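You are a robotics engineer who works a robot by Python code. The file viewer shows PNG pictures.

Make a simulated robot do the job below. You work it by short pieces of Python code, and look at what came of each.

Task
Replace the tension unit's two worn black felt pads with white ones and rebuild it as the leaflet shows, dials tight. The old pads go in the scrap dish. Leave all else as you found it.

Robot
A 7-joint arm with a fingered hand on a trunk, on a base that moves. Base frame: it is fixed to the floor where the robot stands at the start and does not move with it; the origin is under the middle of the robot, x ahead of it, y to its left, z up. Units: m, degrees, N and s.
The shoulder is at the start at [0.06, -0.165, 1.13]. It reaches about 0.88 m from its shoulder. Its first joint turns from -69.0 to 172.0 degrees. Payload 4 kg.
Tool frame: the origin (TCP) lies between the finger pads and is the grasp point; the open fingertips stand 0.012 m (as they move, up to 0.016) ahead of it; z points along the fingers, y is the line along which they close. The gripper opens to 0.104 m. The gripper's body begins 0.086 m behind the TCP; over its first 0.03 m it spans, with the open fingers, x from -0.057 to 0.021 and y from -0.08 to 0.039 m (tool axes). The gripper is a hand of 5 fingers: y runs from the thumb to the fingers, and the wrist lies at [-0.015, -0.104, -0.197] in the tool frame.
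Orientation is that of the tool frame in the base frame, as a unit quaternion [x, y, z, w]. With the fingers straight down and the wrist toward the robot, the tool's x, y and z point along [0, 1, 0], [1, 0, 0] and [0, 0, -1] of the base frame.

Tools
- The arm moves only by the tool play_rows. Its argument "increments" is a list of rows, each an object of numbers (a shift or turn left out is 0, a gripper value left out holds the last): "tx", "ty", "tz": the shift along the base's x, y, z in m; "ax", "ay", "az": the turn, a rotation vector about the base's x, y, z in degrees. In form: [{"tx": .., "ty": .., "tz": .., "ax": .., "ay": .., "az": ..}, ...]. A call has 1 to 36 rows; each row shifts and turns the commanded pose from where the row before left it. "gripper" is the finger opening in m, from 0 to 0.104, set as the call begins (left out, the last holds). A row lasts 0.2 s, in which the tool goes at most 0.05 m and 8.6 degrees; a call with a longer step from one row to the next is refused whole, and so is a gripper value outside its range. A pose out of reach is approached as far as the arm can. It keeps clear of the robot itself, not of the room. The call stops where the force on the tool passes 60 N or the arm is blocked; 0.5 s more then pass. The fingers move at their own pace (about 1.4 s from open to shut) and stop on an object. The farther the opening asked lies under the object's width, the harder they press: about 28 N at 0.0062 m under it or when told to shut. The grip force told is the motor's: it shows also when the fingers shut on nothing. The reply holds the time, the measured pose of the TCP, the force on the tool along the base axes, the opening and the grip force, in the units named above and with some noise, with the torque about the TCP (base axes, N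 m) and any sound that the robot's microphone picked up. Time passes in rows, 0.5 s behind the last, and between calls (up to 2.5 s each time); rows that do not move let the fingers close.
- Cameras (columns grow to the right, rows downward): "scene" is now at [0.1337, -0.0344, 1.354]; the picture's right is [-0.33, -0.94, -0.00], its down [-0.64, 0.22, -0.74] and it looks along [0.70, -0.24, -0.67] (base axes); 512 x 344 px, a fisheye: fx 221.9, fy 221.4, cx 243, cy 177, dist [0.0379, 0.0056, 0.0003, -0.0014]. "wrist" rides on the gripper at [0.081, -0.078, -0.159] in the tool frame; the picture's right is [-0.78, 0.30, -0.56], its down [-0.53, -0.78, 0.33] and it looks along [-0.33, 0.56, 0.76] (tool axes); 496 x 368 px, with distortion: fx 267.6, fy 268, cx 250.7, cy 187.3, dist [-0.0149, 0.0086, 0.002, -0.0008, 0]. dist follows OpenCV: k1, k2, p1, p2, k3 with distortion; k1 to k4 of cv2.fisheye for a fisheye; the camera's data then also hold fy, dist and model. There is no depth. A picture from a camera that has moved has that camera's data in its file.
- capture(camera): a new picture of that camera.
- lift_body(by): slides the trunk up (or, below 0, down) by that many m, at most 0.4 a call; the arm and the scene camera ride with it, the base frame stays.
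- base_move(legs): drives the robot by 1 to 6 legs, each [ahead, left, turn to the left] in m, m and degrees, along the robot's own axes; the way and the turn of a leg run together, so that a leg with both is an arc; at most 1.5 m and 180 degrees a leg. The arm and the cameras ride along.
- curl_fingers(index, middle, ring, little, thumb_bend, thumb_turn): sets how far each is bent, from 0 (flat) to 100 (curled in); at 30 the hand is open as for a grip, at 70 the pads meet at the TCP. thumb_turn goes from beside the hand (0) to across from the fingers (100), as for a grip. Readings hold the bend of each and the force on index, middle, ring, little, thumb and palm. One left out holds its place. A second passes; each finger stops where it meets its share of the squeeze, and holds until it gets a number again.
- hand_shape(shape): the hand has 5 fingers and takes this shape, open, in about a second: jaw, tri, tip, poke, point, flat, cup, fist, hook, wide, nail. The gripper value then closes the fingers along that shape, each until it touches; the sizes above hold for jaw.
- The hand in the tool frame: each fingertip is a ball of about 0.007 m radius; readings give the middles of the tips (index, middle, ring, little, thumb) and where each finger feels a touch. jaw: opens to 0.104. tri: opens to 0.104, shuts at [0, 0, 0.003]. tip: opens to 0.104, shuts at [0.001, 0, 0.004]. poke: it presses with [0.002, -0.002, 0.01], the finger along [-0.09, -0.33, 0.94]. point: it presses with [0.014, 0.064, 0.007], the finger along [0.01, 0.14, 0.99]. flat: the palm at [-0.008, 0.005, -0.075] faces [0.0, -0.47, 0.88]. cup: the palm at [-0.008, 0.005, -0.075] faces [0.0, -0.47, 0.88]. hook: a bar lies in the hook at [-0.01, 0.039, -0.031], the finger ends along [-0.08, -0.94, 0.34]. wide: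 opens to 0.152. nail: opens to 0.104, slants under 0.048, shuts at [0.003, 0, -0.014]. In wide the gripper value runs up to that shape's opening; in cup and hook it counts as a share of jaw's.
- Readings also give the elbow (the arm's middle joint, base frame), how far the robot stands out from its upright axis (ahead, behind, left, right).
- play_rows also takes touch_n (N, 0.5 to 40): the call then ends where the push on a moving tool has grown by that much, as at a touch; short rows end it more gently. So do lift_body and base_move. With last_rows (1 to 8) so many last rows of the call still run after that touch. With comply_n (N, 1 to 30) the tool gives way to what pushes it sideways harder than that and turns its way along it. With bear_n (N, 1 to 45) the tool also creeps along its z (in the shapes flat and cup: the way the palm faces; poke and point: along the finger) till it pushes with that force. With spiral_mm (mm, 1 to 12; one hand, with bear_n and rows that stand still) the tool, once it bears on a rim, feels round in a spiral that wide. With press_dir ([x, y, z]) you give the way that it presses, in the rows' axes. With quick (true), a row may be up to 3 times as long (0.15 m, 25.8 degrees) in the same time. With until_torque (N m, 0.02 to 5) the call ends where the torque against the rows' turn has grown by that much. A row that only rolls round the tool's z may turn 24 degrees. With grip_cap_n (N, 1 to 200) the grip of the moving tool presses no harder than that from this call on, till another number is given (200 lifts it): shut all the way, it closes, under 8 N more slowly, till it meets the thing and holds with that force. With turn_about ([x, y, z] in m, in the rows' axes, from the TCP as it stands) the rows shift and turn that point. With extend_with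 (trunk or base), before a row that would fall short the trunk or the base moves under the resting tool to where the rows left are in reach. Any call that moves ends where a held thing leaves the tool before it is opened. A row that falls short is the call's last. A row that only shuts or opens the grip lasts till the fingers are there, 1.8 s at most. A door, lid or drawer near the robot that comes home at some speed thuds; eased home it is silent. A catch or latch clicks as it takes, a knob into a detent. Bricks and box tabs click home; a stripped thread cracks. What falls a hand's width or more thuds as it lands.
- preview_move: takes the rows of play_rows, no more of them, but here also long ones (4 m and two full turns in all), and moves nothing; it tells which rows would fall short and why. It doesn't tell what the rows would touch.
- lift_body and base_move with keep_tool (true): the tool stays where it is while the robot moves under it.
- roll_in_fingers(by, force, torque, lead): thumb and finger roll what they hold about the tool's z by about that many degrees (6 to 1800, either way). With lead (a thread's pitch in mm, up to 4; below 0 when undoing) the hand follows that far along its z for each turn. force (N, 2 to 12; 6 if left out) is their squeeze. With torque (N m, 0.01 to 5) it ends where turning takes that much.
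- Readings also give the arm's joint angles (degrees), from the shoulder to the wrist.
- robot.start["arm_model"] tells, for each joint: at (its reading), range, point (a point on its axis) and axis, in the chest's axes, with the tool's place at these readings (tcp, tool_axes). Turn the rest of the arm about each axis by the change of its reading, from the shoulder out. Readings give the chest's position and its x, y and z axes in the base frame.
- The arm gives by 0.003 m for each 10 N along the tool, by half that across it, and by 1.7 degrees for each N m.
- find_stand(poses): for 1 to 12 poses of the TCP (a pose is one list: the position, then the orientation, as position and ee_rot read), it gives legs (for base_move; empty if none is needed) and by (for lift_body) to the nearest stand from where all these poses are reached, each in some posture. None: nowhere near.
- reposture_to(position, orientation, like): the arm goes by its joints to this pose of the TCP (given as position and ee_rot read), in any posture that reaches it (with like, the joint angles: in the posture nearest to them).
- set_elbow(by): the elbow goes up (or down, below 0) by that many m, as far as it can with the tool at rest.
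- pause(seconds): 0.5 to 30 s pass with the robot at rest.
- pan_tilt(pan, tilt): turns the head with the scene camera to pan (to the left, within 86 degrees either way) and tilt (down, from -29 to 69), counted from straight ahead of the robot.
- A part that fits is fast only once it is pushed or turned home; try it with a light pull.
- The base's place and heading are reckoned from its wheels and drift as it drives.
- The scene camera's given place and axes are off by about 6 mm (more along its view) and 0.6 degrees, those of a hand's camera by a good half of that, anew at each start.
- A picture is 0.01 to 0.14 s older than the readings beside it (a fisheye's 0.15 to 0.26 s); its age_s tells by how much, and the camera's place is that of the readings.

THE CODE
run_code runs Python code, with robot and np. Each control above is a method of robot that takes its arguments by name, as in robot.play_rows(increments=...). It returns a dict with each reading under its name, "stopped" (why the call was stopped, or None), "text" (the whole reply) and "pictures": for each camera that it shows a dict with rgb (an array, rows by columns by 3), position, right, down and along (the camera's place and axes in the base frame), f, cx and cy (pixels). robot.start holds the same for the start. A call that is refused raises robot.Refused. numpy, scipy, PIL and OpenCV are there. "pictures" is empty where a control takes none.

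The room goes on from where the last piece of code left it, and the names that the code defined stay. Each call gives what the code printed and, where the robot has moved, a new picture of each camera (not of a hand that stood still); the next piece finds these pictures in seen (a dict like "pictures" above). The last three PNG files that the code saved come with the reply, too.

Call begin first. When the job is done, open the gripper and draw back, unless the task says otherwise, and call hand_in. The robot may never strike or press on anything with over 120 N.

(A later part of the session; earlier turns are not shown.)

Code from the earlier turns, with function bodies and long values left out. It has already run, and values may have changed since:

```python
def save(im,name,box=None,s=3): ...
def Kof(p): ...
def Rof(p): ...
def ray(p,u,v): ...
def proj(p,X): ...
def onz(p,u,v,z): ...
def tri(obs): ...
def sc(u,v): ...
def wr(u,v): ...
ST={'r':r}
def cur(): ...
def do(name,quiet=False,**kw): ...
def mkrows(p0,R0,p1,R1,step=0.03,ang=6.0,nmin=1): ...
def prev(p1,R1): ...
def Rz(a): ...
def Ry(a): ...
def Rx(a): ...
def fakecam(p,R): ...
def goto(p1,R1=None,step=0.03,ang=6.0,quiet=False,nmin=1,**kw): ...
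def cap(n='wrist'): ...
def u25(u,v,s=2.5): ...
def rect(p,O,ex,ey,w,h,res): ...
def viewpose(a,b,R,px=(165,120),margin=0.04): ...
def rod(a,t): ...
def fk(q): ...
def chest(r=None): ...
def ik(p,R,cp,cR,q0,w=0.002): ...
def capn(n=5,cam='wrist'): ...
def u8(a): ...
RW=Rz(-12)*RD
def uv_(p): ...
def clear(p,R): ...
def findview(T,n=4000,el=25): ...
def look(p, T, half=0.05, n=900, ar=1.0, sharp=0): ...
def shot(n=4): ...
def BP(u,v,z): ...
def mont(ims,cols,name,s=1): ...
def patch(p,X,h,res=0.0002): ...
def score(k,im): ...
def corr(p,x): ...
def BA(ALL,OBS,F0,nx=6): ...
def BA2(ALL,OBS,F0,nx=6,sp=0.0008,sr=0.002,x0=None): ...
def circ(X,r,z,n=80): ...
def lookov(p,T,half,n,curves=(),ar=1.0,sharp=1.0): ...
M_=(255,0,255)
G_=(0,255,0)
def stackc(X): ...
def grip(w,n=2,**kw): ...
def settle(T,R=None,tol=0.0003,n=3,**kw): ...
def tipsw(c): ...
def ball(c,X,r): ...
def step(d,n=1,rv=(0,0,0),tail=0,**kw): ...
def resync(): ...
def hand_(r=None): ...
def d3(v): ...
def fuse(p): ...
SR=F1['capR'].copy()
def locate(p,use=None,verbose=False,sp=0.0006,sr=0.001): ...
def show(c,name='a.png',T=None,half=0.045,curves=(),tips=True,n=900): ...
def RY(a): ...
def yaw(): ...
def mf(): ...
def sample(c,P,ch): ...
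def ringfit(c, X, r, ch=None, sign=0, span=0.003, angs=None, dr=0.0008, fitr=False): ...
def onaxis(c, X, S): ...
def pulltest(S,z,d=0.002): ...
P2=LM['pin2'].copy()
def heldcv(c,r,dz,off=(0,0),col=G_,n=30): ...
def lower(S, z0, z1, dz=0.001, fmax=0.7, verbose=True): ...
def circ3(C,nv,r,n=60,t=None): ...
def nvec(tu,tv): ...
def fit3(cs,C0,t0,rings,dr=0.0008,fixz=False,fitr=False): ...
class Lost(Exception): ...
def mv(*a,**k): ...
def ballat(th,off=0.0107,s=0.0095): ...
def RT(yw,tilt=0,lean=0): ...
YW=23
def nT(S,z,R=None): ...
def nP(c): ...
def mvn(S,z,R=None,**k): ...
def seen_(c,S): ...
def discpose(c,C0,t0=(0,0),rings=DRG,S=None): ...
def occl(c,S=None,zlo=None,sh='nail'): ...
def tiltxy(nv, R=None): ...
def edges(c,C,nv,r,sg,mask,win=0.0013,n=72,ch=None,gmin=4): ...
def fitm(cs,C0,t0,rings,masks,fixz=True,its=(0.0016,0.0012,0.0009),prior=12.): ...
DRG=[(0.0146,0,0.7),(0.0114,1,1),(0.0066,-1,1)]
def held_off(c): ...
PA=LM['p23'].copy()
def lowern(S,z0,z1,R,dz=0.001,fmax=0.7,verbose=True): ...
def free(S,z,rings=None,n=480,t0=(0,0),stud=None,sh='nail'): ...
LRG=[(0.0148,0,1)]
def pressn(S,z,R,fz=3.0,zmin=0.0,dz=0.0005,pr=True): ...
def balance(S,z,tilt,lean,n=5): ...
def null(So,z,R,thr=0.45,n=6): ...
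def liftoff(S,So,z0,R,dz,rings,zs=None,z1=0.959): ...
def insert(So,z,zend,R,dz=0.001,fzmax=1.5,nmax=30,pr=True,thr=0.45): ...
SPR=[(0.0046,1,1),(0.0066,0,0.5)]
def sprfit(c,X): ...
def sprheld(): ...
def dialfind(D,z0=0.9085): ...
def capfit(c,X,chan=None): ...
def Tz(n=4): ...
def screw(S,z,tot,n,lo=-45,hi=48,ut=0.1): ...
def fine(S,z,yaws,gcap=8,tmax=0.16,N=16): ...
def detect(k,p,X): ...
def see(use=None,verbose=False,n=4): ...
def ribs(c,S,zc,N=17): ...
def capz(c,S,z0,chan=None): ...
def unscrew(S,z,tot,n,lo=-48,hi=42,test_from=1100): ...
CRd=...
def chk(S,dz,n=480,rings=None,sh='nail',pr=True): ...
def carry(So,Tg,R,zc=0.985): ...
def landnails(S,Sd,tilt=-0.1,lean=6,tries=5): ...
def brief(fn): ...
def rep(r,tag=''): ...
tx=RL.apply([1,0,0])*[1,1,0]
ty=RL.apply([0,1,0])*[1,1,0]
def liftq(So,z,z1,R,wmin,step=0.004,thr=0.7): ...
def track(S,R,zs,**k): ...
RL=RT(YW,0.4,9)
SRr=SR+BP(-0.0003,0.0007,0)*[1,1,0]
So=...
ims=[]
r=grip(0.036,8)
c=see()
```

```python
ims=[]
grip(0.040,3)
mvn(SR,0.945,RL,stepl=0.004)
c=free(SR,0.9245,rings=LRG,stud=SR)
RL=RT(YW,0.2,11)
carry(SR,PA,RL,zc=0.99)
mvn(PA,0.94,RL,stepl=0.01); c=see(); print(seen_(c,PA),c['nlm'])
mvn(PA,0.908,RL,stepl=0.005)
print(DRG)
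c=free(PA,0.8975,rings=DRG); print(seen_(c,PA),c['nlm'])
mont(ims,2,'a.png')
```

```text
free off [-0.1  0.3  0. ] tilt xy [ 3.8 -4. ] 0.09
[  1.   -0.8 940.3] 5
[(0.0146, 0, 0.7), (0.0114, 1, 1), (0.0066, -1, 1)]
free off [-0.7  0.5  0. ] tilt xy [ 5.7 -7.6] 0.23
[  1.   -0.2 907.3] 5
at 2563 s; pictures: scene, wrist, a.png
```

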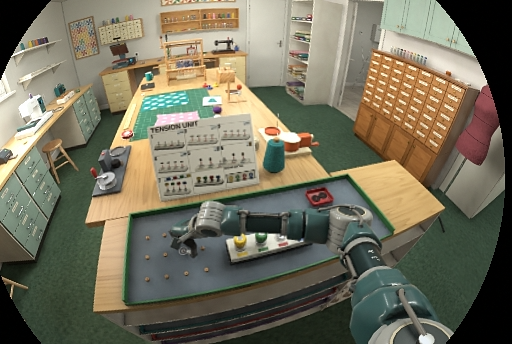

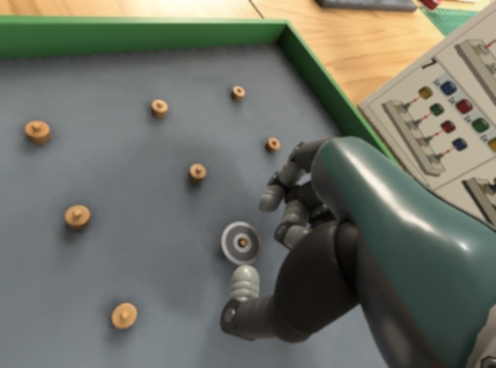

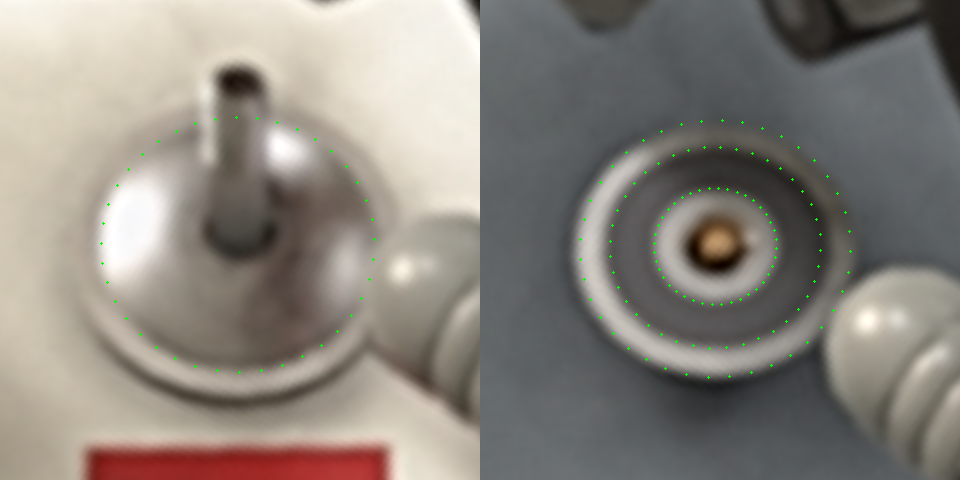

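```python
ims=[]
Sd=c['C']*[1,1,0]+0.0008*tx+0.0002*ty
grip(0.033,4)
mvn(Sd,0.902,RL,stepl=0.002); c=see(); print(seen_(c,Sd),c['nlm'])
z=0.8950
for i in range(3):
    r=mvn(Sd,z,RL,stepl=0.002,tail=3); c=see(); print(seen_(c,Sd),c['nlm'])
    if abs(nP(c)[2]-z)<0.0004 and np.linalg.norm((nP(c)-Sd)[:2])<0.0007: break
rep(ST['r'])
r=grip(0.018,12,grip_cap_n=3); rep(r)
c=chk(None,0.0025,rings=DRG)
mont(ims,1,'a.png')
```

```text
[  0.3  -0.7 901.2] 5
[ -0.1  -0.7 895.5] 5
[  0.2  -0.4 895.1] 5
 w 0.0327 gf 0.0 F [-0.16, -0.38, -0.38] ff 0.0 0.1 touch None None tips [0.0018, 0.0242, -0.0126] [0.0011, -0.0234, -0.0152] z 0.888
 w 0.0213 gf 2.8 F [-0.24, -0.21, 1.6] ff 4.5 5.2 touch [0.0032, 0.013, -0.0082] [0.0026, -0.0147, -0.0096] tips [0.0023, 0.017, -0.0129] [0.0022, -0.02, -0.0153] z 0.8894
nail [  0.    0.  896.3] off [ 0.8 -0.8 -2.4] tilt xy [ 4.3 -1.7] 0.22 w 0.0213 ff 4.6 0.0 5.2 F [-0.3, -0.48, 2.21] touch [[0.0016, 0.0133, -0.0082], [0.0017, -0.0147, -0.0094]]
at 2573 s; pictures: scene, wrist, a.png
```

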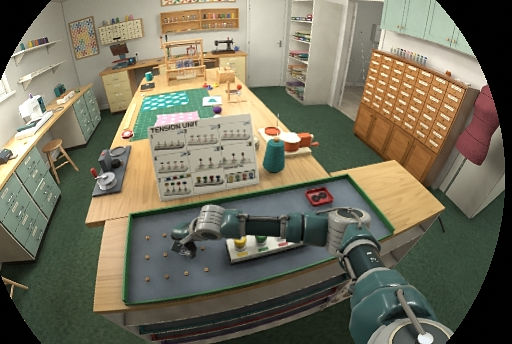

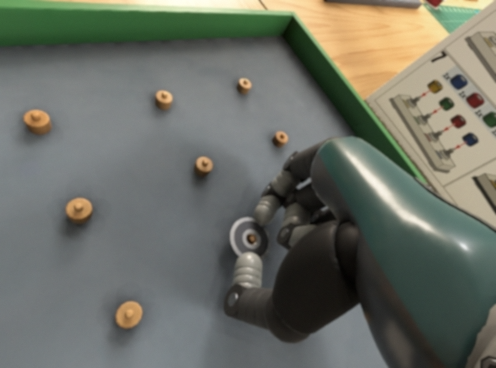

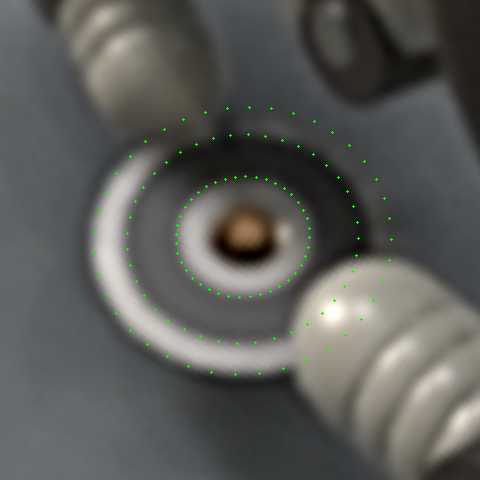

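```python
ims=[]
try:
    r=mvn(Sd,0.912,RL,stepl=0.004,tail=2); rep(r)
    c=chk(None,0.0015,rings=DRG)
    ho=held_off(c); print(d3(ho))
    if ST['r']['width']>0.0195 and min(ST['r']['finger forces'][0],ST['r']['finger forces'][4])>1.2:
        carry(Sd,SRr-ho,RL,zc=0.99)
        r=mvn(SRr-ho,0.966,RL,stepl=0.006,tail=2); rep(r)
        c=chk(SR,0.0015,rings=DRG)
        print(d3(held_off(c)))
except Lost as e: print(e)
mont(ims,2,'a.png')
```

```text
w 0.0211 gf 2.9 F [-0.12, -0.28, -0.14] ff 4.8 3.8 touch [0.0009, 0.0133, -0.0074] [0.0029, -0.0155, -0.0084] tips [0.0023, 0.017, -0.0129] [0.0022, -0.02, -0.0153] z 0.9036
nail [  0.    0.  911.6] off [ 0.3 -0.5 -1.5] tilt xy [ 2.5 -1.3] 0.23 w 0.0211 ff 4.8 0.0 3.7 F [0.12, -0.14, -0.03] touch [[0.0012, 0.0127, -0.0076], [0.002, -0.0155, -0.009]]
[-0.4 -0.3  0. ]
 w 0.0211 gf 2.3 F [0.13, -0.19, -0.33] ff 5.3 3.9 touch [0.0007, 0.0131, -0.0065] [0.0036, -0.0152, -0.009] tips [0.0023, 0.017, -0.0129] [0.0022, -0.02, -0.0153] z 0.9585
nail [  0.6   0.9 966.2] off [ 0.2 -0.7 -1.5] tilt xy [0.8 1. ] 0.21 w 0.0211 ff 5.5 0.0 3.8 F [-0.15, 0.04, -0.03] touch [[0.0016, 0.0121, -0.007], [0.0025, -0.0151, -0.0083]]
[-0.5 -0.4  0. ]
at 2587 s; pictures: scene, wrist, a.png
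```

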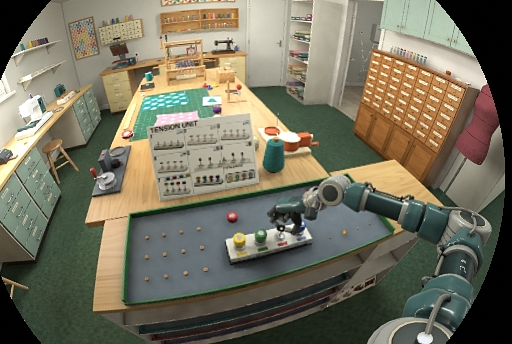

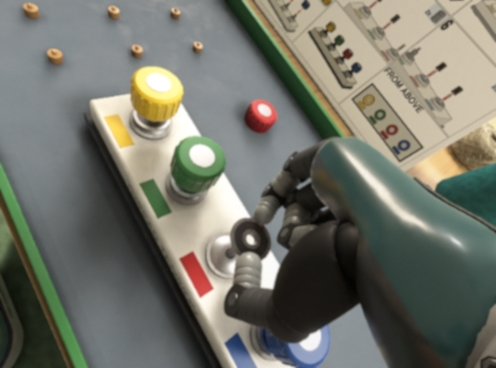

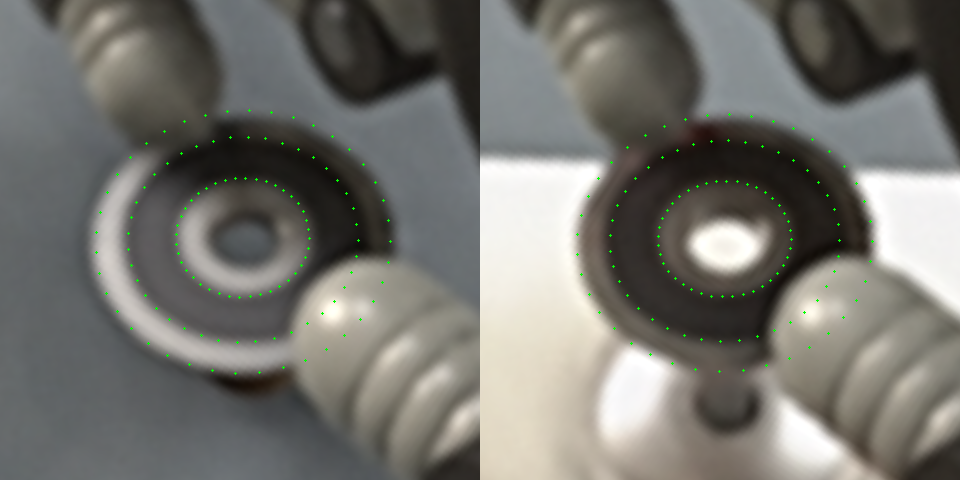

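```python
ims=[]
RL=RT(YW,-3,8)
try:
    mvn(SRr-ho,0.964,RL,stepl=0.002,ang=2); c=chk(SR,0.0015,rings=DRG); ho=held_off(c)
    mvn(SRr-ho,0.9615,RL,stepl=0.002); c=see(); print(seen_(c,SRr-ho))
    So,z,why=insert(SRr-ho,0.9595,0.9515,RL,dz=0.002,fzmax=0.7)
    print(z,why)
    c=chk(SR,0.0015,rings=DRG)
except Lost as e: print(e)
mont(ims,2,'a.png')
```

```text
nail [ -0.    1.  964.7] off [ 0.2 -0.6 -1.5] tilt xy [ 3.6 -0.9] 0.21 w 0.0211 ff 5.4 0.0 3.8 F [-0.05, 0.21, -0.13] touch [[0.0004, 0.0136, -0.0071], [0.0026, -0.0151, -0.0088]]
[ -0.1  -0.1 962. ]
  z 0.9595 at [0.3 1.1] F [ 0.07 -0.12  0.02] 5.4 3.8
  z 0.9575 at [0.3 1.1] F [ 0.06  0.41 -0.06] 5.3 3.8
  z 0.9555 at [0.3 1.1] F [ 0.02  0.08 -0.12] 5.4 3.8
  z 0.9535 at [0.3 1.1] F [ 0.08  0.08 -0.1 ] 5.4 3.7
  z 0.9515 at [0.3 1.1] F [ 0.21 -0.11 -0.26] 5.4 3.9
0.9515 done
nail [  0.3   1.3 952.1] off [ 0.3 -0.8 -1.5] tilt xy [ 2.2 -3.7] 0.2 w 0.0211 ff 5.4 0.0 3.9 F [0.18, 0.0, 0.1] touch [[0.0005, 0.013, -0.0069], [0.0029, -0.0142, -0.0089]]
at 2600 s; pictures: scene, wrist, a.png
```

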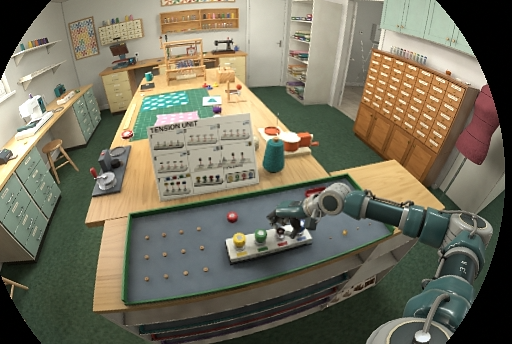

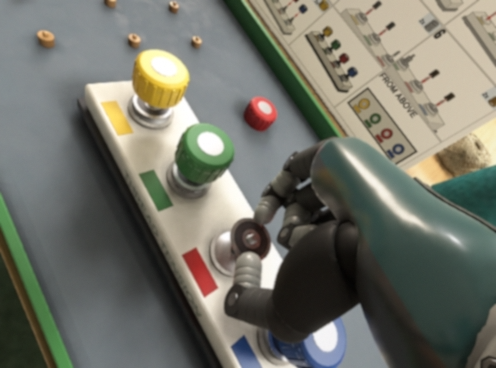

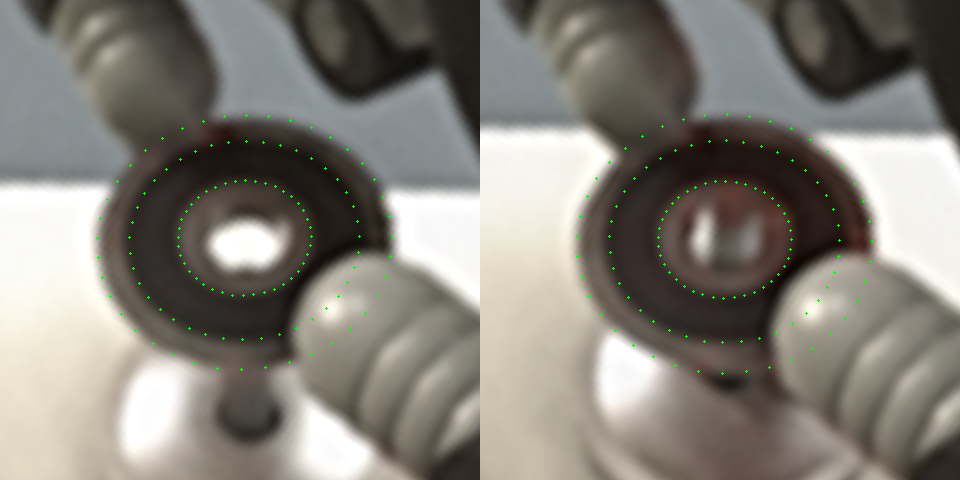

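```python
ims=[]
try:
    So,z,why=insert(So,0.9485,0.9325,RL,dz=0.004,fzmax=0.7); print(z,why)
    if why=='done':
        So,z,why=insert(So,0.9315,0.9270,RL,dz=0.0007,fzmax=0.6,thr=0.8); print(z,why)
    c=chk(SR,0.0015,rings=DRG)
    if z<0.932:
        mvn(So,z+0.0005,RL)
        r=grip(0.030,5); r=grip(0.040,4); rep(r)
        mvn(SR,0.945,RL,stepl=0.003)
        c=free(SR,0.9305,rings=DRG,stud=SR)
except Lost as e: print(e)
mont(ims,2,'a.png')
```

```text
z 0.9485 at [0.3 1.1] F [-0.04 -0.08  0.04] 4.7 3.8
  z 0.9445 at [0.3 1.1] F [0.36 0.38 0.22] 6.3 5.7
  z 0.9405 at [0.5 1.4] F [-0.01 -0.02 -0.1 ] 0.0 0.6
STOP: stopped in row 1: the held thing left the tool; the commanded pose is now the measured one
  off by [-0.4  0.5  4.3]
stopped in row 1: the held thing left the tool; the commanded pose is now the measured one
Traceback (most recent call last):
  File "code174", line 13, in <module>
    mont(ims,2,'a.png')
    ~~~~^^^^^^^^^^^^^^^
  File "code19", line 18, in mont
    h,w=ims[0].shape[:2]; rows=-(-len(ims)//cols); M=np.zeros((rows*h,cols*w,3),np.uint8)
        ~~~^^^
IndexError: list index out of range
at 2608 s; pictures: scene, wrist
```

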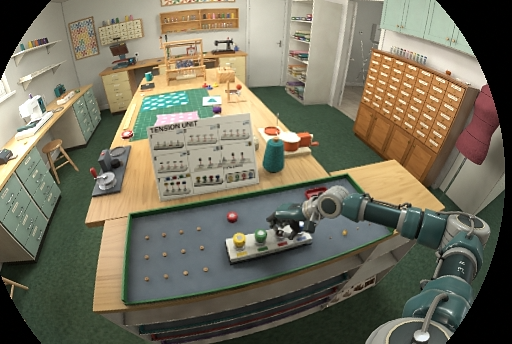

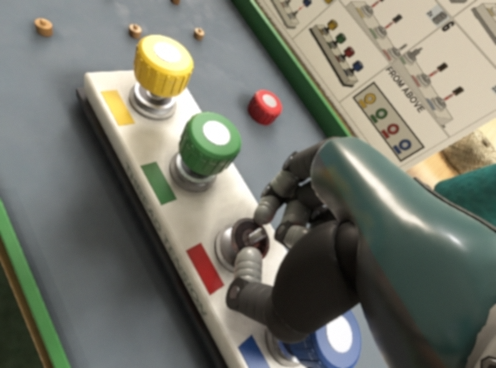

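```python
ims=[]
c=see(); ims.append(show(c,None,T=nP(c),half=0.03,tips=False,n=600)); rep(ST['r'])
for zz in (0.937,0.934,0.932,0.9305):
    try:
        r=mvn(So,zz,RL,stepl=0.001,tail=3); rep(r,zz)
    except Lost as e:
        print('lost flag'); c=see(); r=ST['r']
    if r['mean force'][2]>1.0: break
c=see(); ims.append(show(c,None,T=nP(c),half=0.03,tips=False,n=600))
r=grip(0.038,8); rep(r)
mvn(SR,0.945,RL,stepl=0.003)
c=see(); ims.append(show(c,None,T=[SR[0],SR[1],0.93],half=0.03,tips=False,n=600))
mont(ims,3,'a.png')
ims=[]
c=free(SR,0.9305,rings=DRG,stud=SR)
```

```text
w 0.0181 gf 0.0 F [-0.65, -0.6, -0.26] ff 0.1 1.5 touch None [0.0019, -0.0125, -0.0084] tips [0.0032, 0.0161, -0.0139] [0.0027, -0.0168, -0.015] z 0.934
0.937 w 0.0185 gf 0.0 F [-0.51, 0.15, -0.33] ff 0.0 1.0 touch None [0.0017, -0.0126, -0.0076] tips [0.0032, 0.0161, -0.0139] [0.0014, -0.0173, -0.0145] z 0.9301
0.934 w 0.0184 gf 0.1 F [-0.71, -0.07, 0.05] ff 0.0 0.8 touch None [0.0025, -0.0128, -0.0091] tips [0.0032, 0.0161, -0.0139] [0.0014, -0.0173, -0.0145] z 0.9273
0.932 w 0.0184 gf 0.1 F [-0.19, -0.27, 0.06] ff 0.1 0.2 touch None None tips [0.0032, 0.0161, -0.0139] [0.0014, -0.0173, -0.0145] z 0.925
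0.9305 w 0.0184 gf 0.2 F [-0.94, -0.03, 0.22] ff 0.2 1.2 touch None [0.005, -0.0129, -0.0093] tips [0.0032, 0.0161, -0.0139] [0.0014, -0.0173, -0.0145] z 0.9244
 w 0.0396 gf 0.1 F [-0.14, -0.06, 0.12] ff 0.0 0.0 touch None None tips [0.0017, 0.0262, -0.0141] [0.0014, -0.0283, -0.0151] z 0.9241
free off [0.8 0.8 0. ] tilt xy [ 7.3 -9.5] 0.22
at 2619 s; pictures: scene, wrist, a.png
```

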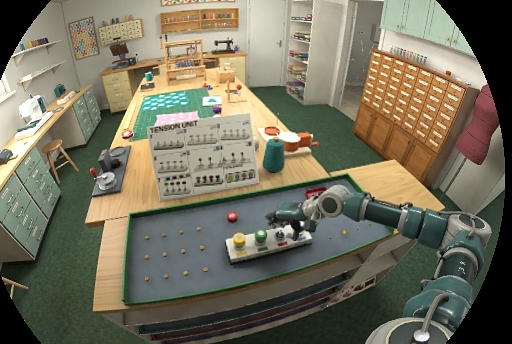

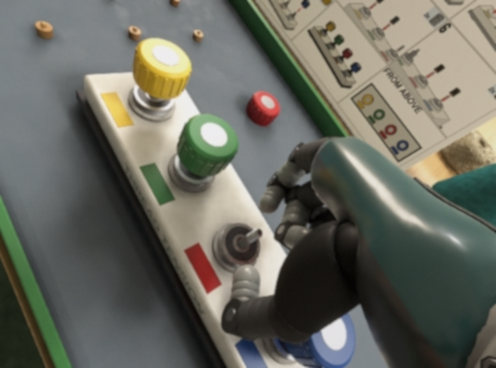

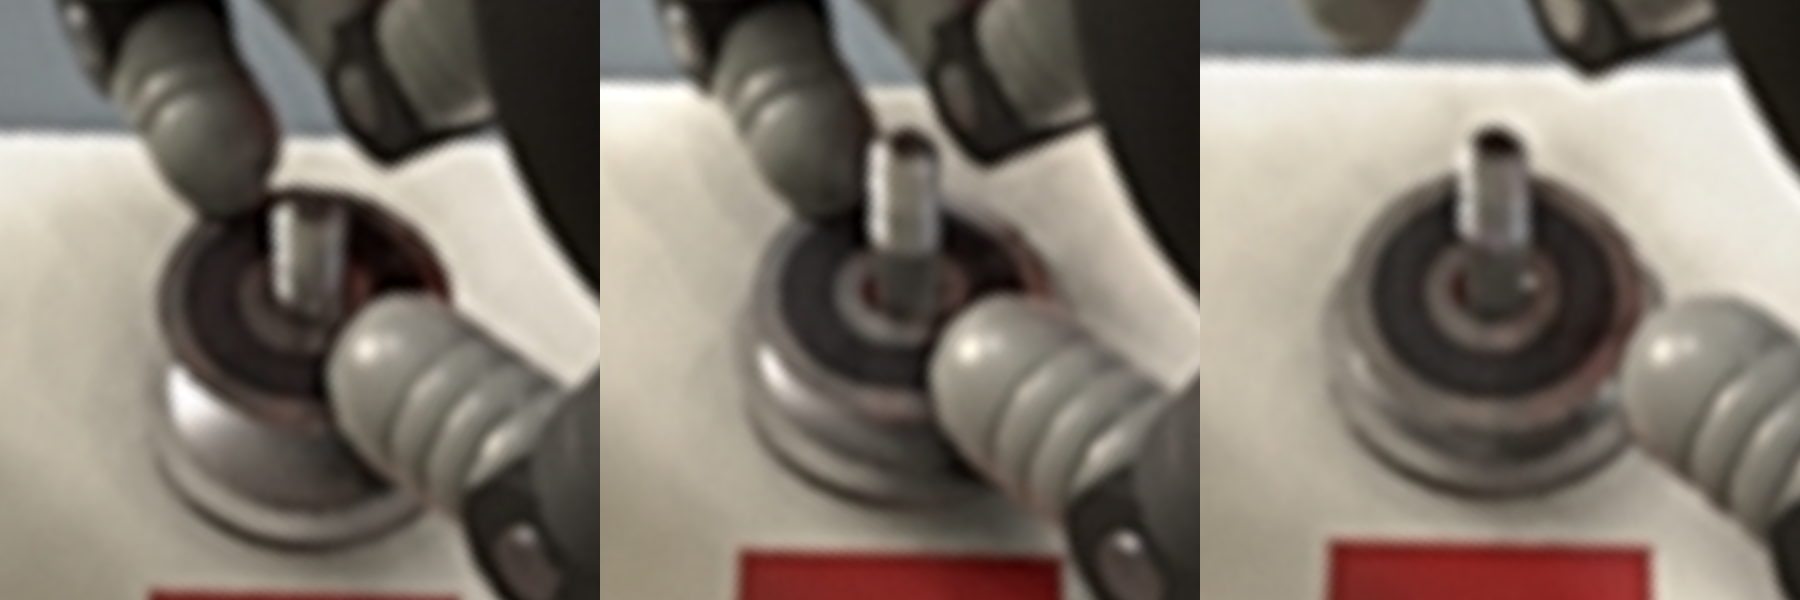

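```python
mvn(SR,1.0,RL,stepl=0.01)
for fn in [sprfit,sprheld,capfit,capz,screw,fine,hand_,nT,nP,pulltest,Tz]: brief(fn)
print((RY(0).inv()*RW).as_euler('ZYX',degrees=True), (RY(0).inv()*RY(10)).as_euler('ZYX',degrees=True), CRd, d3(CRd))
```

```text
== sprfit (c, X)


occl c None None 'tip' call m fitm c np array|self X float call (0, 0) SPR m 0.5 ('prior',) call_kw unpack_sequence C, nv s, C s build_tuple return_value 
== sprheld ()


see call c hand_ call sprfit c, c 'Tp' binary_subscr build_list (0, 0, 0.001) list_extend + call unpack_sequence C, s print 'spring in hand' c 'TR' binary_subscr inv|self call apply|self C, c 'Tp' binary_subscr - call 1000 * round|self 1 call s call 
ims append|self show c None c 'Tp' binary_subscr build_list (0, 0, 0.01) list_extend - 0.03 600 False circ C 0.0046 C 2 binary_subscr 20 call G_ build_tuple circ C 0.0066 C 2 binary_subscr 0.016 - 24 call M_ build_tuple build_list ('T', 'half', 'n', 'tips', 'curves') call_kw call C, c 'C' store_subscr c return_value 
== capfit (c, X, chan=None)


np asarray|self c 'rgb' binary_subscr call img, chan to L1 dict c np repeat|self img Ellipsis chan, chan 1 + build_slice build_tuple binary_subscr 3 2 call ('rgb',) call_kw to L2 c c2 
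ringfit c np array|self X float call 0.0087 np asarray|self c2 'rgb' binary_subscr float call mean|self -1 call 0.003 ('span',) call_kw unpack_sequence C, r_ s, C s build_tuple return_value 
== capz (c, S, z0, chan=None)

_capz0 c, S z0, chan to L2 np linalg norm|self S None 2 binary_slice SR None 2 binary_slice - call 0.01 bool(<) to L1 1 call return_value 0 call return_value chan call return_value 
== screw (S, z, tot, n, lo=-45, hi=48, ut=0.1)


range n call get_iter extended_arg to L3 i 
grip 0.046 3 call 
mv build_list S None 2 binary_slice list_extend z list_append RY -12 call 8 ('ang',) call_kw see call c capz c, S z 0.008 + call cz 
mv build_list S None 2 binary_slice list_extend z list_append RY hi call 8 ('ang',) call_kw see 2 ('n',) call_kw mv build_list S None 2 binary_slice list_extend z list_append call grip 0.028 6 8 ('grip_cap_n',) call_kw 
z 0.00022 -= z _mv0 build_list S None 2 binary_slice list_extend z list_append RY lo call 5 ut ('ang', 'until_torque') call_kw r 
r 'stopped' binary_subscr to L2 
resync call RY yaw call call K 'R' store_subscr tot, hi yaw call - += tot print 'tot' round tot call 'cap before' cz 0 binary_subscr r 'torque' binary_subscr r 'contact_force' binary_subscr r 'finger forces' binary_subscr call print r 'text' binary_subscr -300 None binary_slice call z, tot True build_tuple swap return_value 
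tot, hi lo - += tot print 'tot' tot 'cap before' cz 0 binary_subscr cz 1 binary_subscr 'T' r 'torque' binary_subscr 'F' r 'contact_force' binary_subscr r 'finger forces' binary_subscr 0 binary_subscr r 'finger forces' binary_subscr 4 binary_subscr call extended_arg to L1 
end_for 
z, tot False build_tuple return_value 
== fine (S, z, yaws, gcap=8, tmax=0.16, N=16)


grip 0.046 3 call mv build_list S None 2 binary_slice list_extend z list_append RY yaws 0 binary_subscr call 8 ('ang',) call_kw see call mv build_list S None 2 binary_slice list_extend z list_append call grip 0.026 6 gcap ('grip_cap_n',) call_kw None pr 
yaws get_iter extended_arg to L11 a 
a, yaws 0 binary_subscr bool(!=) to L2 _mv0 build_list S None 2 binary_slice list_extend z list_append RY a call 3 tmax ('ang', 'until_torque') call_kw to L3 ST 'r' binary_subscr r 
r 'stopped' binary_subscr to L4 resync call RY yaw call call K 'R' store_subscr 
Tz 5 call t see 3 ('n',) call_kw c ribs c, S 0.9692 N call unpack_sequence ph, am c 'TR' binary_subscr RD inv|self call * as_euler|self 'ZYX' True ('degrees',) call_kw 0 binary_subscr ya 
pr to L5 0 to L6 ph, pr 0 binary_subscr - ya, pr 1 binary_subscr - 0.5 * - 180 N / + 360 N / % 180 N / - ya, pr 1 binary_subscr - 0.5 * + d 
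print 'yaw' round ya 1 call 'Tz' round t 3 call 'dial moved' round d 1 call 'amp' round am call 'F' ST 'r' binary_subscr 'mean force' binary_subscr ST 'r' binary_subscr 'finger forces' binary_subscr 0 binary_subscr ST 'r' binary_subscr 'finger forces' binary_subscr 4 binary_subscr r get_iter k swap build_list swap get_iter to L9 k 'sound' k contains_op to L8 'heard' k contains_op to L8 to L7 k list_append to L7 end_for swap k call ph, ya build_tuple pr 
t, tmax bool(>) to L10 r 'stopped' binary_subscr to L10 extended_arg to L1 
c return_value 
end_for 
c return_value 
swap 
swap k reraise 
== hand_ (r=None)


r copy to L1 ST 'r' binary_subscr r print 'w' r 'width' binary_subscr 'g' r 'grip_force' binary_subscr 'ff' r 'finger forces' binary_subscr 'tips' np array|self r 'fingertips' binary_subscr call 0 4 build_list binary_subscr 1000 * round|self 1 call tolist|self call 'F' r 'contact_force' binary_subscr 'T' r 'torque' binary_subscr call 
r get_iter to L4 k 
k ST setdefault|self 'keys' set robot start keys|self call call call contains_op to L3 to L2 print '   ' k, r k binary_subscr call to L2 
end_for None 
== nT (S, z, R=None)

np array|self S 0 binary_subscr S 1 binary_subscr z build_list call R copy to L1 RN apply|self NP call - return_value 
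== nP (c)

c 'Tp' binary_subscr c 'TR' binary_subscr apply|self NP call + return_value 
== pulltest (S, z, d=0.002)


mf call f0 mv build_list S None 2 binary_slice list_extend z, d + list_append call mf call f1, f0 f1 build_tuple return_value 
== Tz (n=4)


np mean|self range n call get_iter i swap build_list swap get_iter to L2 i do 'pause' True 0.5 ('quiet', 'seconds') call_kw 'torque' binary_subscr 2 binary_subscr list_append to L1 end_for swap i call return_value 
swap 
swap i reraise 
[12.  0.  0.] [-10.   0.   0.] [ 0.7182 -0.2756  0.9095] [ 759.8 -120.2  909.5]
at 2621 s; pictures: scene, wrist
```

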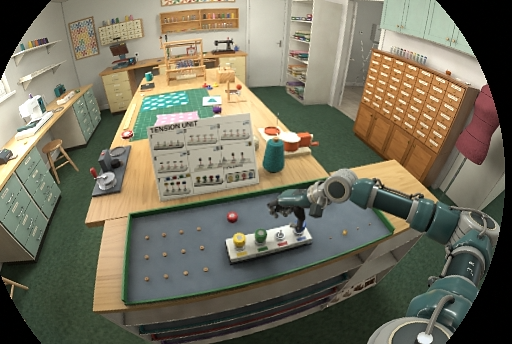

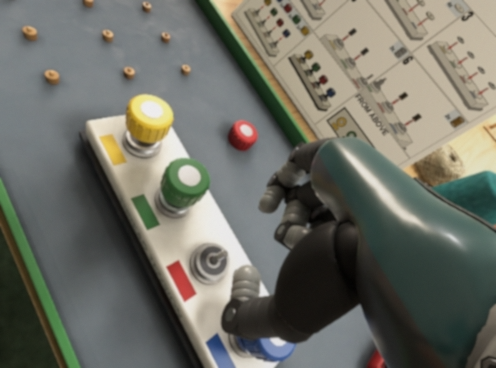

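```python
ims=[]
mv([SR[0],SR[1],1.01],RW,stepl=0.01,ang=6)
do('hand_shape',quiet=True,shape='tip')
NP=np.zeros(3)
grip(0.032,4)
mv([P2[0],P2[1],1.01],RW,stepl=0.025)
mv([P2[0],P2[1],0.95],RW,stepl=0.012); c=see(); print(seen_(c,P2),c['nlm'])
mv([P2[0],P2[1],0.925],RW,stepl=0.006); c=see(); print(seen_(c,P2),c['nlm'])
print(SPR)
C,s_=sprfit(c,[P2[0],P2[1],0.902]); print(d3(C-P2),d3(C),s_)
show(c,'a.png',T=[P2[0],P2[1],0.9],half=0.03,n=700,tips=False,curves=[(circ(C,0.0046,C[2],20),G_),(circ(C,0.0066,C[2]-0.016,24),M_)])
```

```text
[  0.3  -0.3 950.6] 1
[  0.8   0.  924.2] 1
[(0.0046, 1, 1), (0.0066, 0, 0.5)]
[-0.3  0.6 10.4] [ 578.3 -486.4  902. ] 0.08597316865982225
at 2633 s; pictures: scene, wrist, a.png
```

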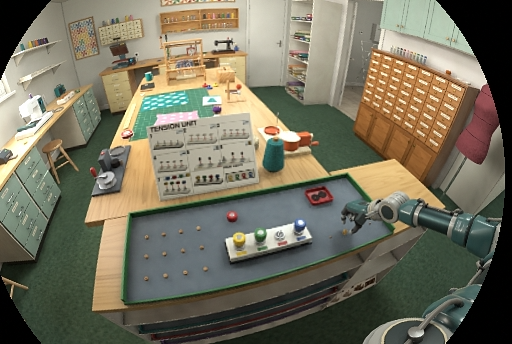

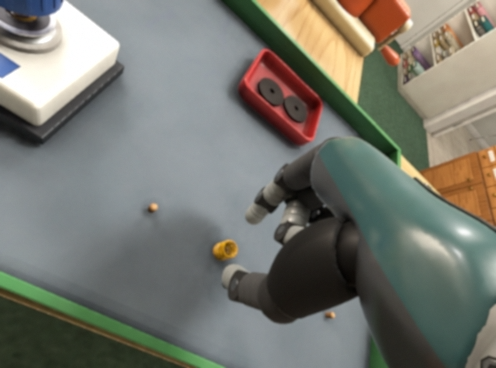

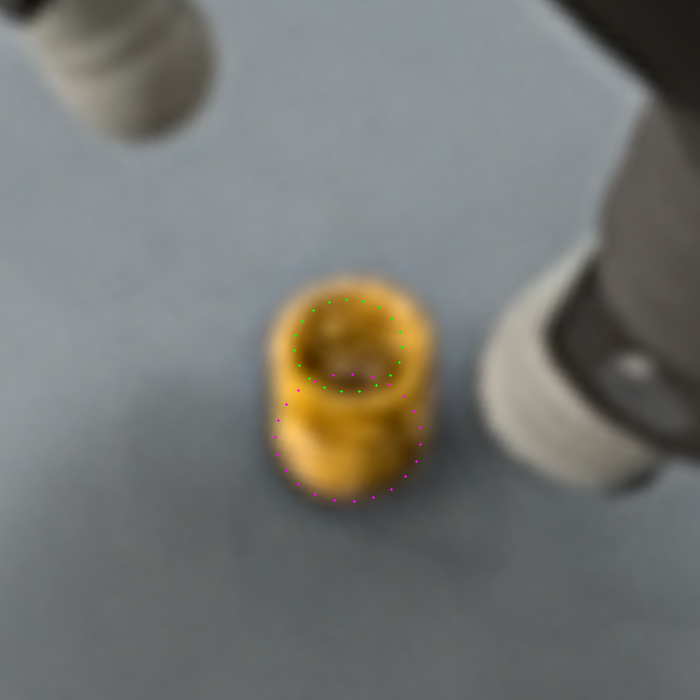

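```python
ims=[]
Sd=C*[1,1,0]
mv([Sd[0],Sd[1],0.910],RW,stepl=0.003); c=see(); C,s_=sprfit(c,[P2[0],P2[1],0.902]); print(seen_(c,C),s_)
Sd=C*[1,1,0]
r=mv([Sd[0],Sd[1],0.9015],RW,stepl=0.002,tail=3); c=see(); print(seen_(c,Sd)); rep(r)
mv([Sd[0],Sd[1],0.9015],RW)
r=grip(0.006,12,grip_cap_n=3); rep(r)
c=sprheld()
try:
    r=mv([Sd[0],Sd[1],0.93],RW,stepl=0.004,tail=2); rep(r)
    c=sprheld()
except Lost as e: print(e)
mont(ims,2,'a.png')
```

```text
[ -0.    0.2 910.1] 0.09549576934082946
[ -1.    0.7 901.3]
 w 0.0317 gf 0.0 F [-0.04, -0.42, 0.08] ff 0.0 0.0 touch None None tips [-0.0001, 0.0228, 0.0045] [0.0, -0.0236, 0.0027] z 0.902
 w 0.01 gf 2.5 F [-0.11, -0.11, -0.09] ff 2.5 2.5 touch [0.0004, 0.0056, 0.0042] [0.0013, -0.0059, 0.0031] tips [0.0005, 0.0122, 0.0038] [0.0004, -0.0122, 0.0026] z 0.9006
w 0.01 g 2.9 ff [2.4, 0.0, 0.0, 0.0, 2.5, 0.0] tips [[0.5, 12.2, 3.8], [0.4, -12.2, 2.6]] F [-0.1, 0.7, 0.1] T [0.01, -0.06, -0.02]
    mean force [-0.14, -0.1, 0.17]
    touch [[0.0003, 0.0063, 0.004], None, None, None, [0.0015, -0.006, 0.0028]]
spring in hand [-0.1  1.1 -1. ] 0.07331943130992664
 w 0.01 gf 2.6 F [0.33, 0.01, -0.16] ff 2.4 2.4 touch [0.0004, 0.0066, 0.0038] [0.0016, -0.0057, 0.0025] tips [0.0005, 0.0122, 0.0038] [0.0004, -0.0122, 0.0026] z 0.9304
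w 0.01 g 3.6 ff [2.5, 0.0, 0.1, 0.0, 2.6, 0.0] tips [[0.5, 12.2, 3.8], [0.4, -12.2, 2.6]] F [1.2, 0.4, -0.2] T [0.01, -0.01, 0.01]
    mean force [0.08, 0.14, 0.02]
    touch [[0.0, 0.0064, 0.0034], None, None, None, [0.0007, -0.0052, 0.0029]]
spring in hand [ 0.1  0.3 -1. ] 0.13985745092692617
at 2643 s; pictures: scene, wrist, a.png
```

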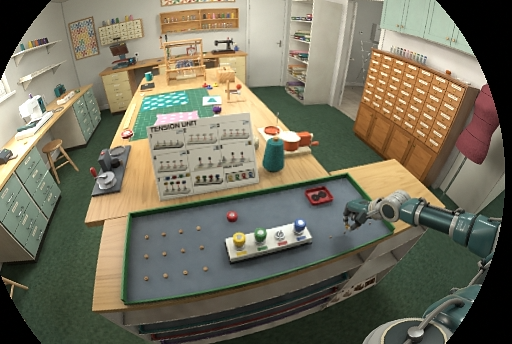

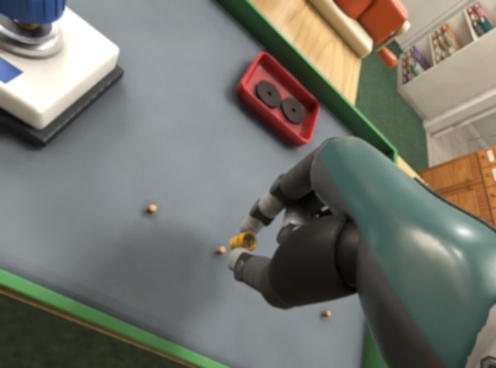

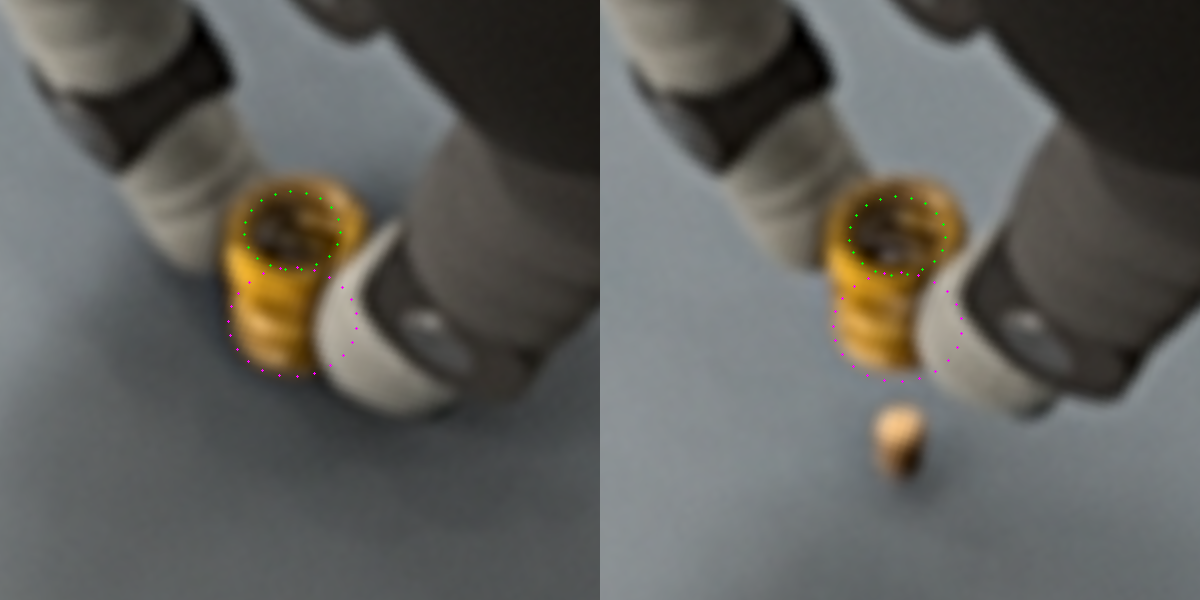

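```python
ims=[]
NP=np.array([0.0003,0.0001,0.0])
S_=SR
try:
    mvn(Sd,1.005,RW,stepl=0.012,tail=0)
    mvn(SRr,1.005,RW,stepl=0.02)
    mvn(SRr,0.982,RW,stepl=0.006); c=sprheld(); print(seen_(c,SRr))
    mvn(SRr,0.975,RW,stepl=0.003); c=see(); print(seen_(c,SRr))
    So,z,why=insert(SRr,0.973,0.965,RW,dz=0.002,fzmax=0.7); print(z,why)
    c=sprheld()
except Lost as e: print(e)
mont(ims,2,'a.png')
```

```text
w 0.01 g 3.5 ff [2.4, 0.0, 0.0, 0.0, 2.5, 0.0] tips [[0.5, 12.2, 3.8], [0.4, -12.2, 2.6]] F [-0.6, 0.0, 0.2] T [-0.01, 0.02, 0.0]
    mean force [-0.03, -0.01, 0.18]
    touch [[0.0, 0.0065, 0.0037], None, None, None, [0.0008, -0.0062, 0.0025]]
spring in hand [ 0.5 -0.5 -1. ] 0.14846671699200037
[  1.6   0.5 982. ]
[  0.3   0.5 975.1]
  z 0.973 at [-0.3  0.7] F [ 0.04  0.19 -0.12] 2.5 2.5
  z 0.971 at [-0.3  0.7] F [0.19 0.09 0.02] 2.5 2.5
  z 0.969 at [-0.3  0.7] F [0.02 0.09 0.28] 2.5 2.5
  z 0.967 at [-0.3  0.7] F [ 0.18  0.04 -0.08] 2.5 2.5
  z 0.965 at [-0.3  0.7] F [-0.06 -0.02 -0.08] 0.9 0.8
0.965 done
w 0.0104 g 3.2 ff [0.7, 0.0, 0.1, 0.0, 0.8, 0.1] tips [[1.8, 9.6, 3.5], [0.2, -9.8, 1.9]] F [0.0, -0.4, -0.6] T [0.02, 0.03, 0.0]
    mean force [0.4, 0.38, -0.3]
    touch [[0.0003, 0.006, 0.0034], None, None, None, [0.0002, -0.0061, 0.002]]
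spring in hand [-0.2 -0.2 -1. ] 3.61150128899701e-10
at 2662 s; pictures: scene, wrist, a.png
```

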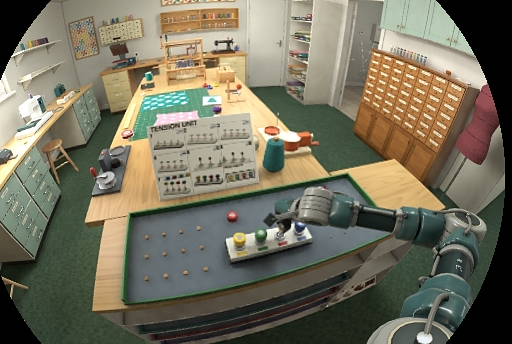

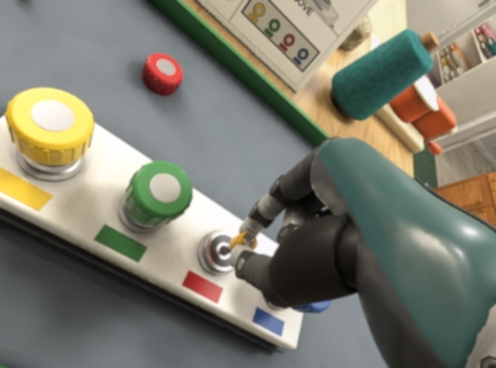

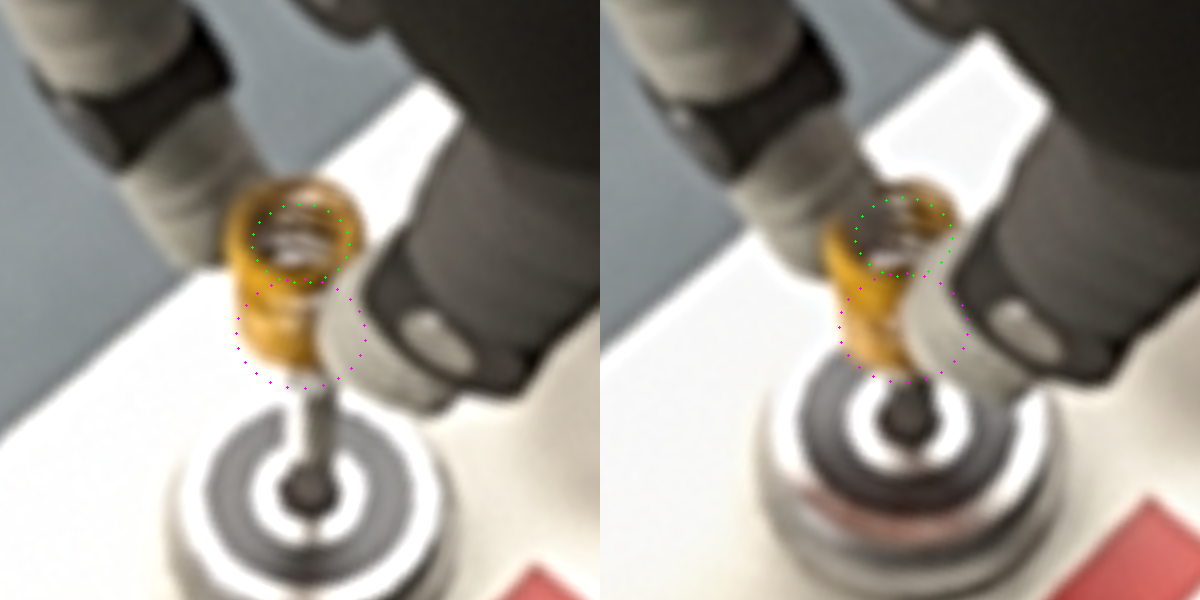

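```python
ims=[]
try:
    r=mvn(So,0.950,RW,stepl=0.003,tail=3); rep(r)
    So,z,why=insert(So,0.9485,0.944,RW,dz=0.0008,fzmax=0.5,thr=0.8); print(z,why)
except Lost as e: print(e)
c=see(); ims.append(show(c,None,T=[SR[0],SR[1],0.94],half=0.03,tips=False,n=600))
r=grip(0.030,6); rep(r)
mvn(So,0.975,RW,stepl=0.005)
c=see(); ims.append(show(c,None,T=[SR[0],SR[1],0.94],half=0.03,tips=False,n=600,curves=[(circ(SRr,0.0046,0.947,20),G_),(circ(SRr,0.0066,0.931,24),M_)]))
mont(ims,2,'a.png')
```

```text
w 0.0104 gf 3.6 F [0.11, -0.34, 0.16] ff 0.8 0.8 touch [0.0009, 0.0055, 0.0029] [0.0002, -0.0066, 0.0023] tips [0.0018, 0.0096, 0.0035] [0.0002, -0.0098, 0.0019] z 0.9494
  z 0.9485 at [-0.3  0.7] F [-0.04 -0.4  -0.15] 0.9 0.7
  z 0.9477 at [-0.3  0.7] F [ 0.05 -0.12  0.15] 0.8 0.8
  z 0.9469 at [-0.3  0.7] F [-0.02 -0.02 -0.02] 0.9 0.8
  z 0.9461 at [-0.3  0.7] F [0.26 0.08 0.03] 0.8 0.8
  z 0.9453 at [-0.3  0.7] F [-0.24 -0.1   0.48] 1.8 1.8
  z 0.9445 at [-0.3  0.7] F [0.28 0.24 1.01] 1.7 0.6
0.9444999999999999 blocked
 w 0.0305 gf 0.0 F [0.02, -0.02, 0.45] ff 0.0 0.0 touch None None tips [0.0001, 0.0217, 0.0033] [-0.0006, -0.0232, 0.0037] z 0.9434
at 2679 s; pictures: scene, wrist, a.png
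```

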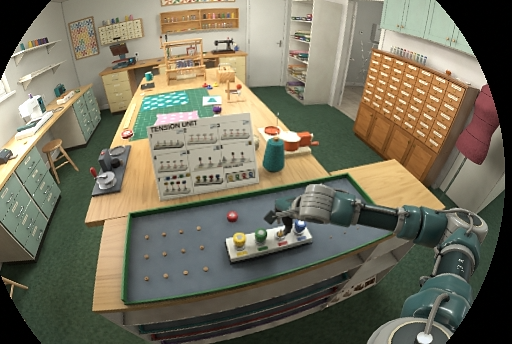

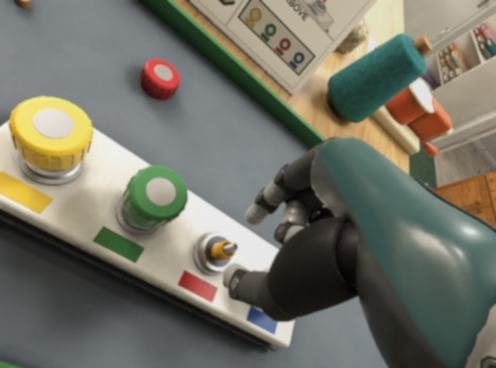

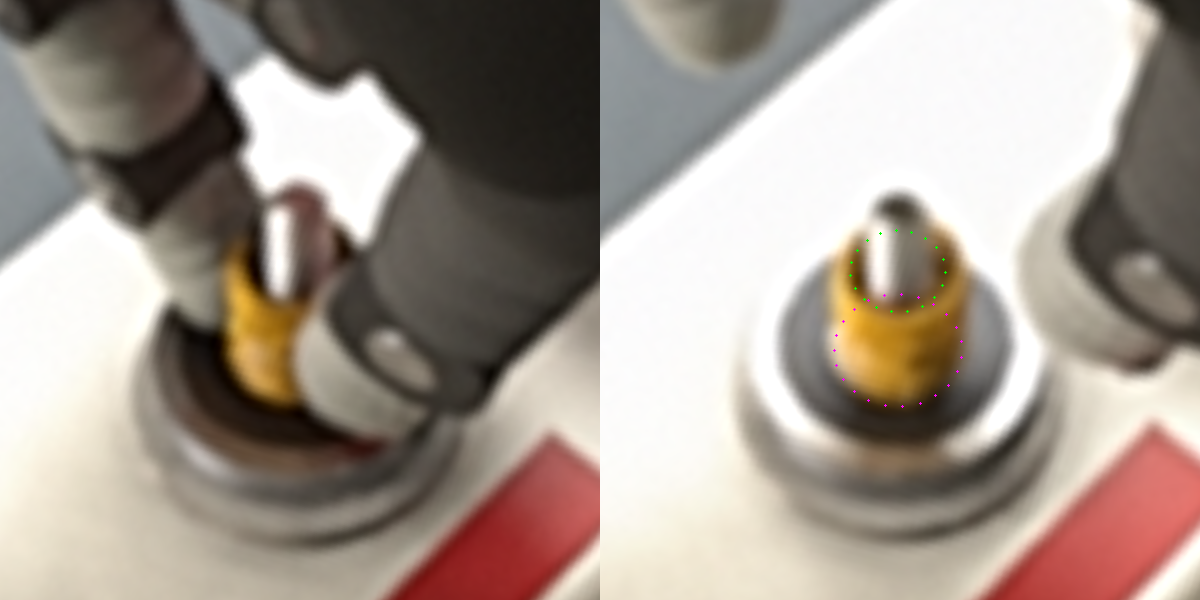

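```python
ims=[]
NP=np.zeros(3)
mv([SR[0],SR[1],1.0],RW,stepl=0.008)
grip(0.056,3)
mv([CRd[0],CRd[1],1.0],RW,stepl=0.02)
mv([CRd[0],CRd[1],0.95],RW,stepl=0.01); c=see(); print(seen_(c,CRd),c['nlm'])
mv([CRd[0],CRd[1],0.93],RW,stepl=0.006); c=see(); print(seen_(c,CRd),c['nlm'])
C,s_=capfit(c,CRd,chan=1); print(d3(C-CRd),s_)
show(c,'a.png',T=CRd,half=0.035,n=700,tips=False,curves=[(circ(C,0.0087,C[2],24),G_),(circ(C,0.017,C[2]-0.003,32),M_)])
```

```text
[ -0.6   1.2 949.3] 0
[ -0.1  -0.2 930.4] 0
[-0.9 -0.2  0. ] 5.28415323617323
at 2688 s; pictures: scene, wrist, a.png
```

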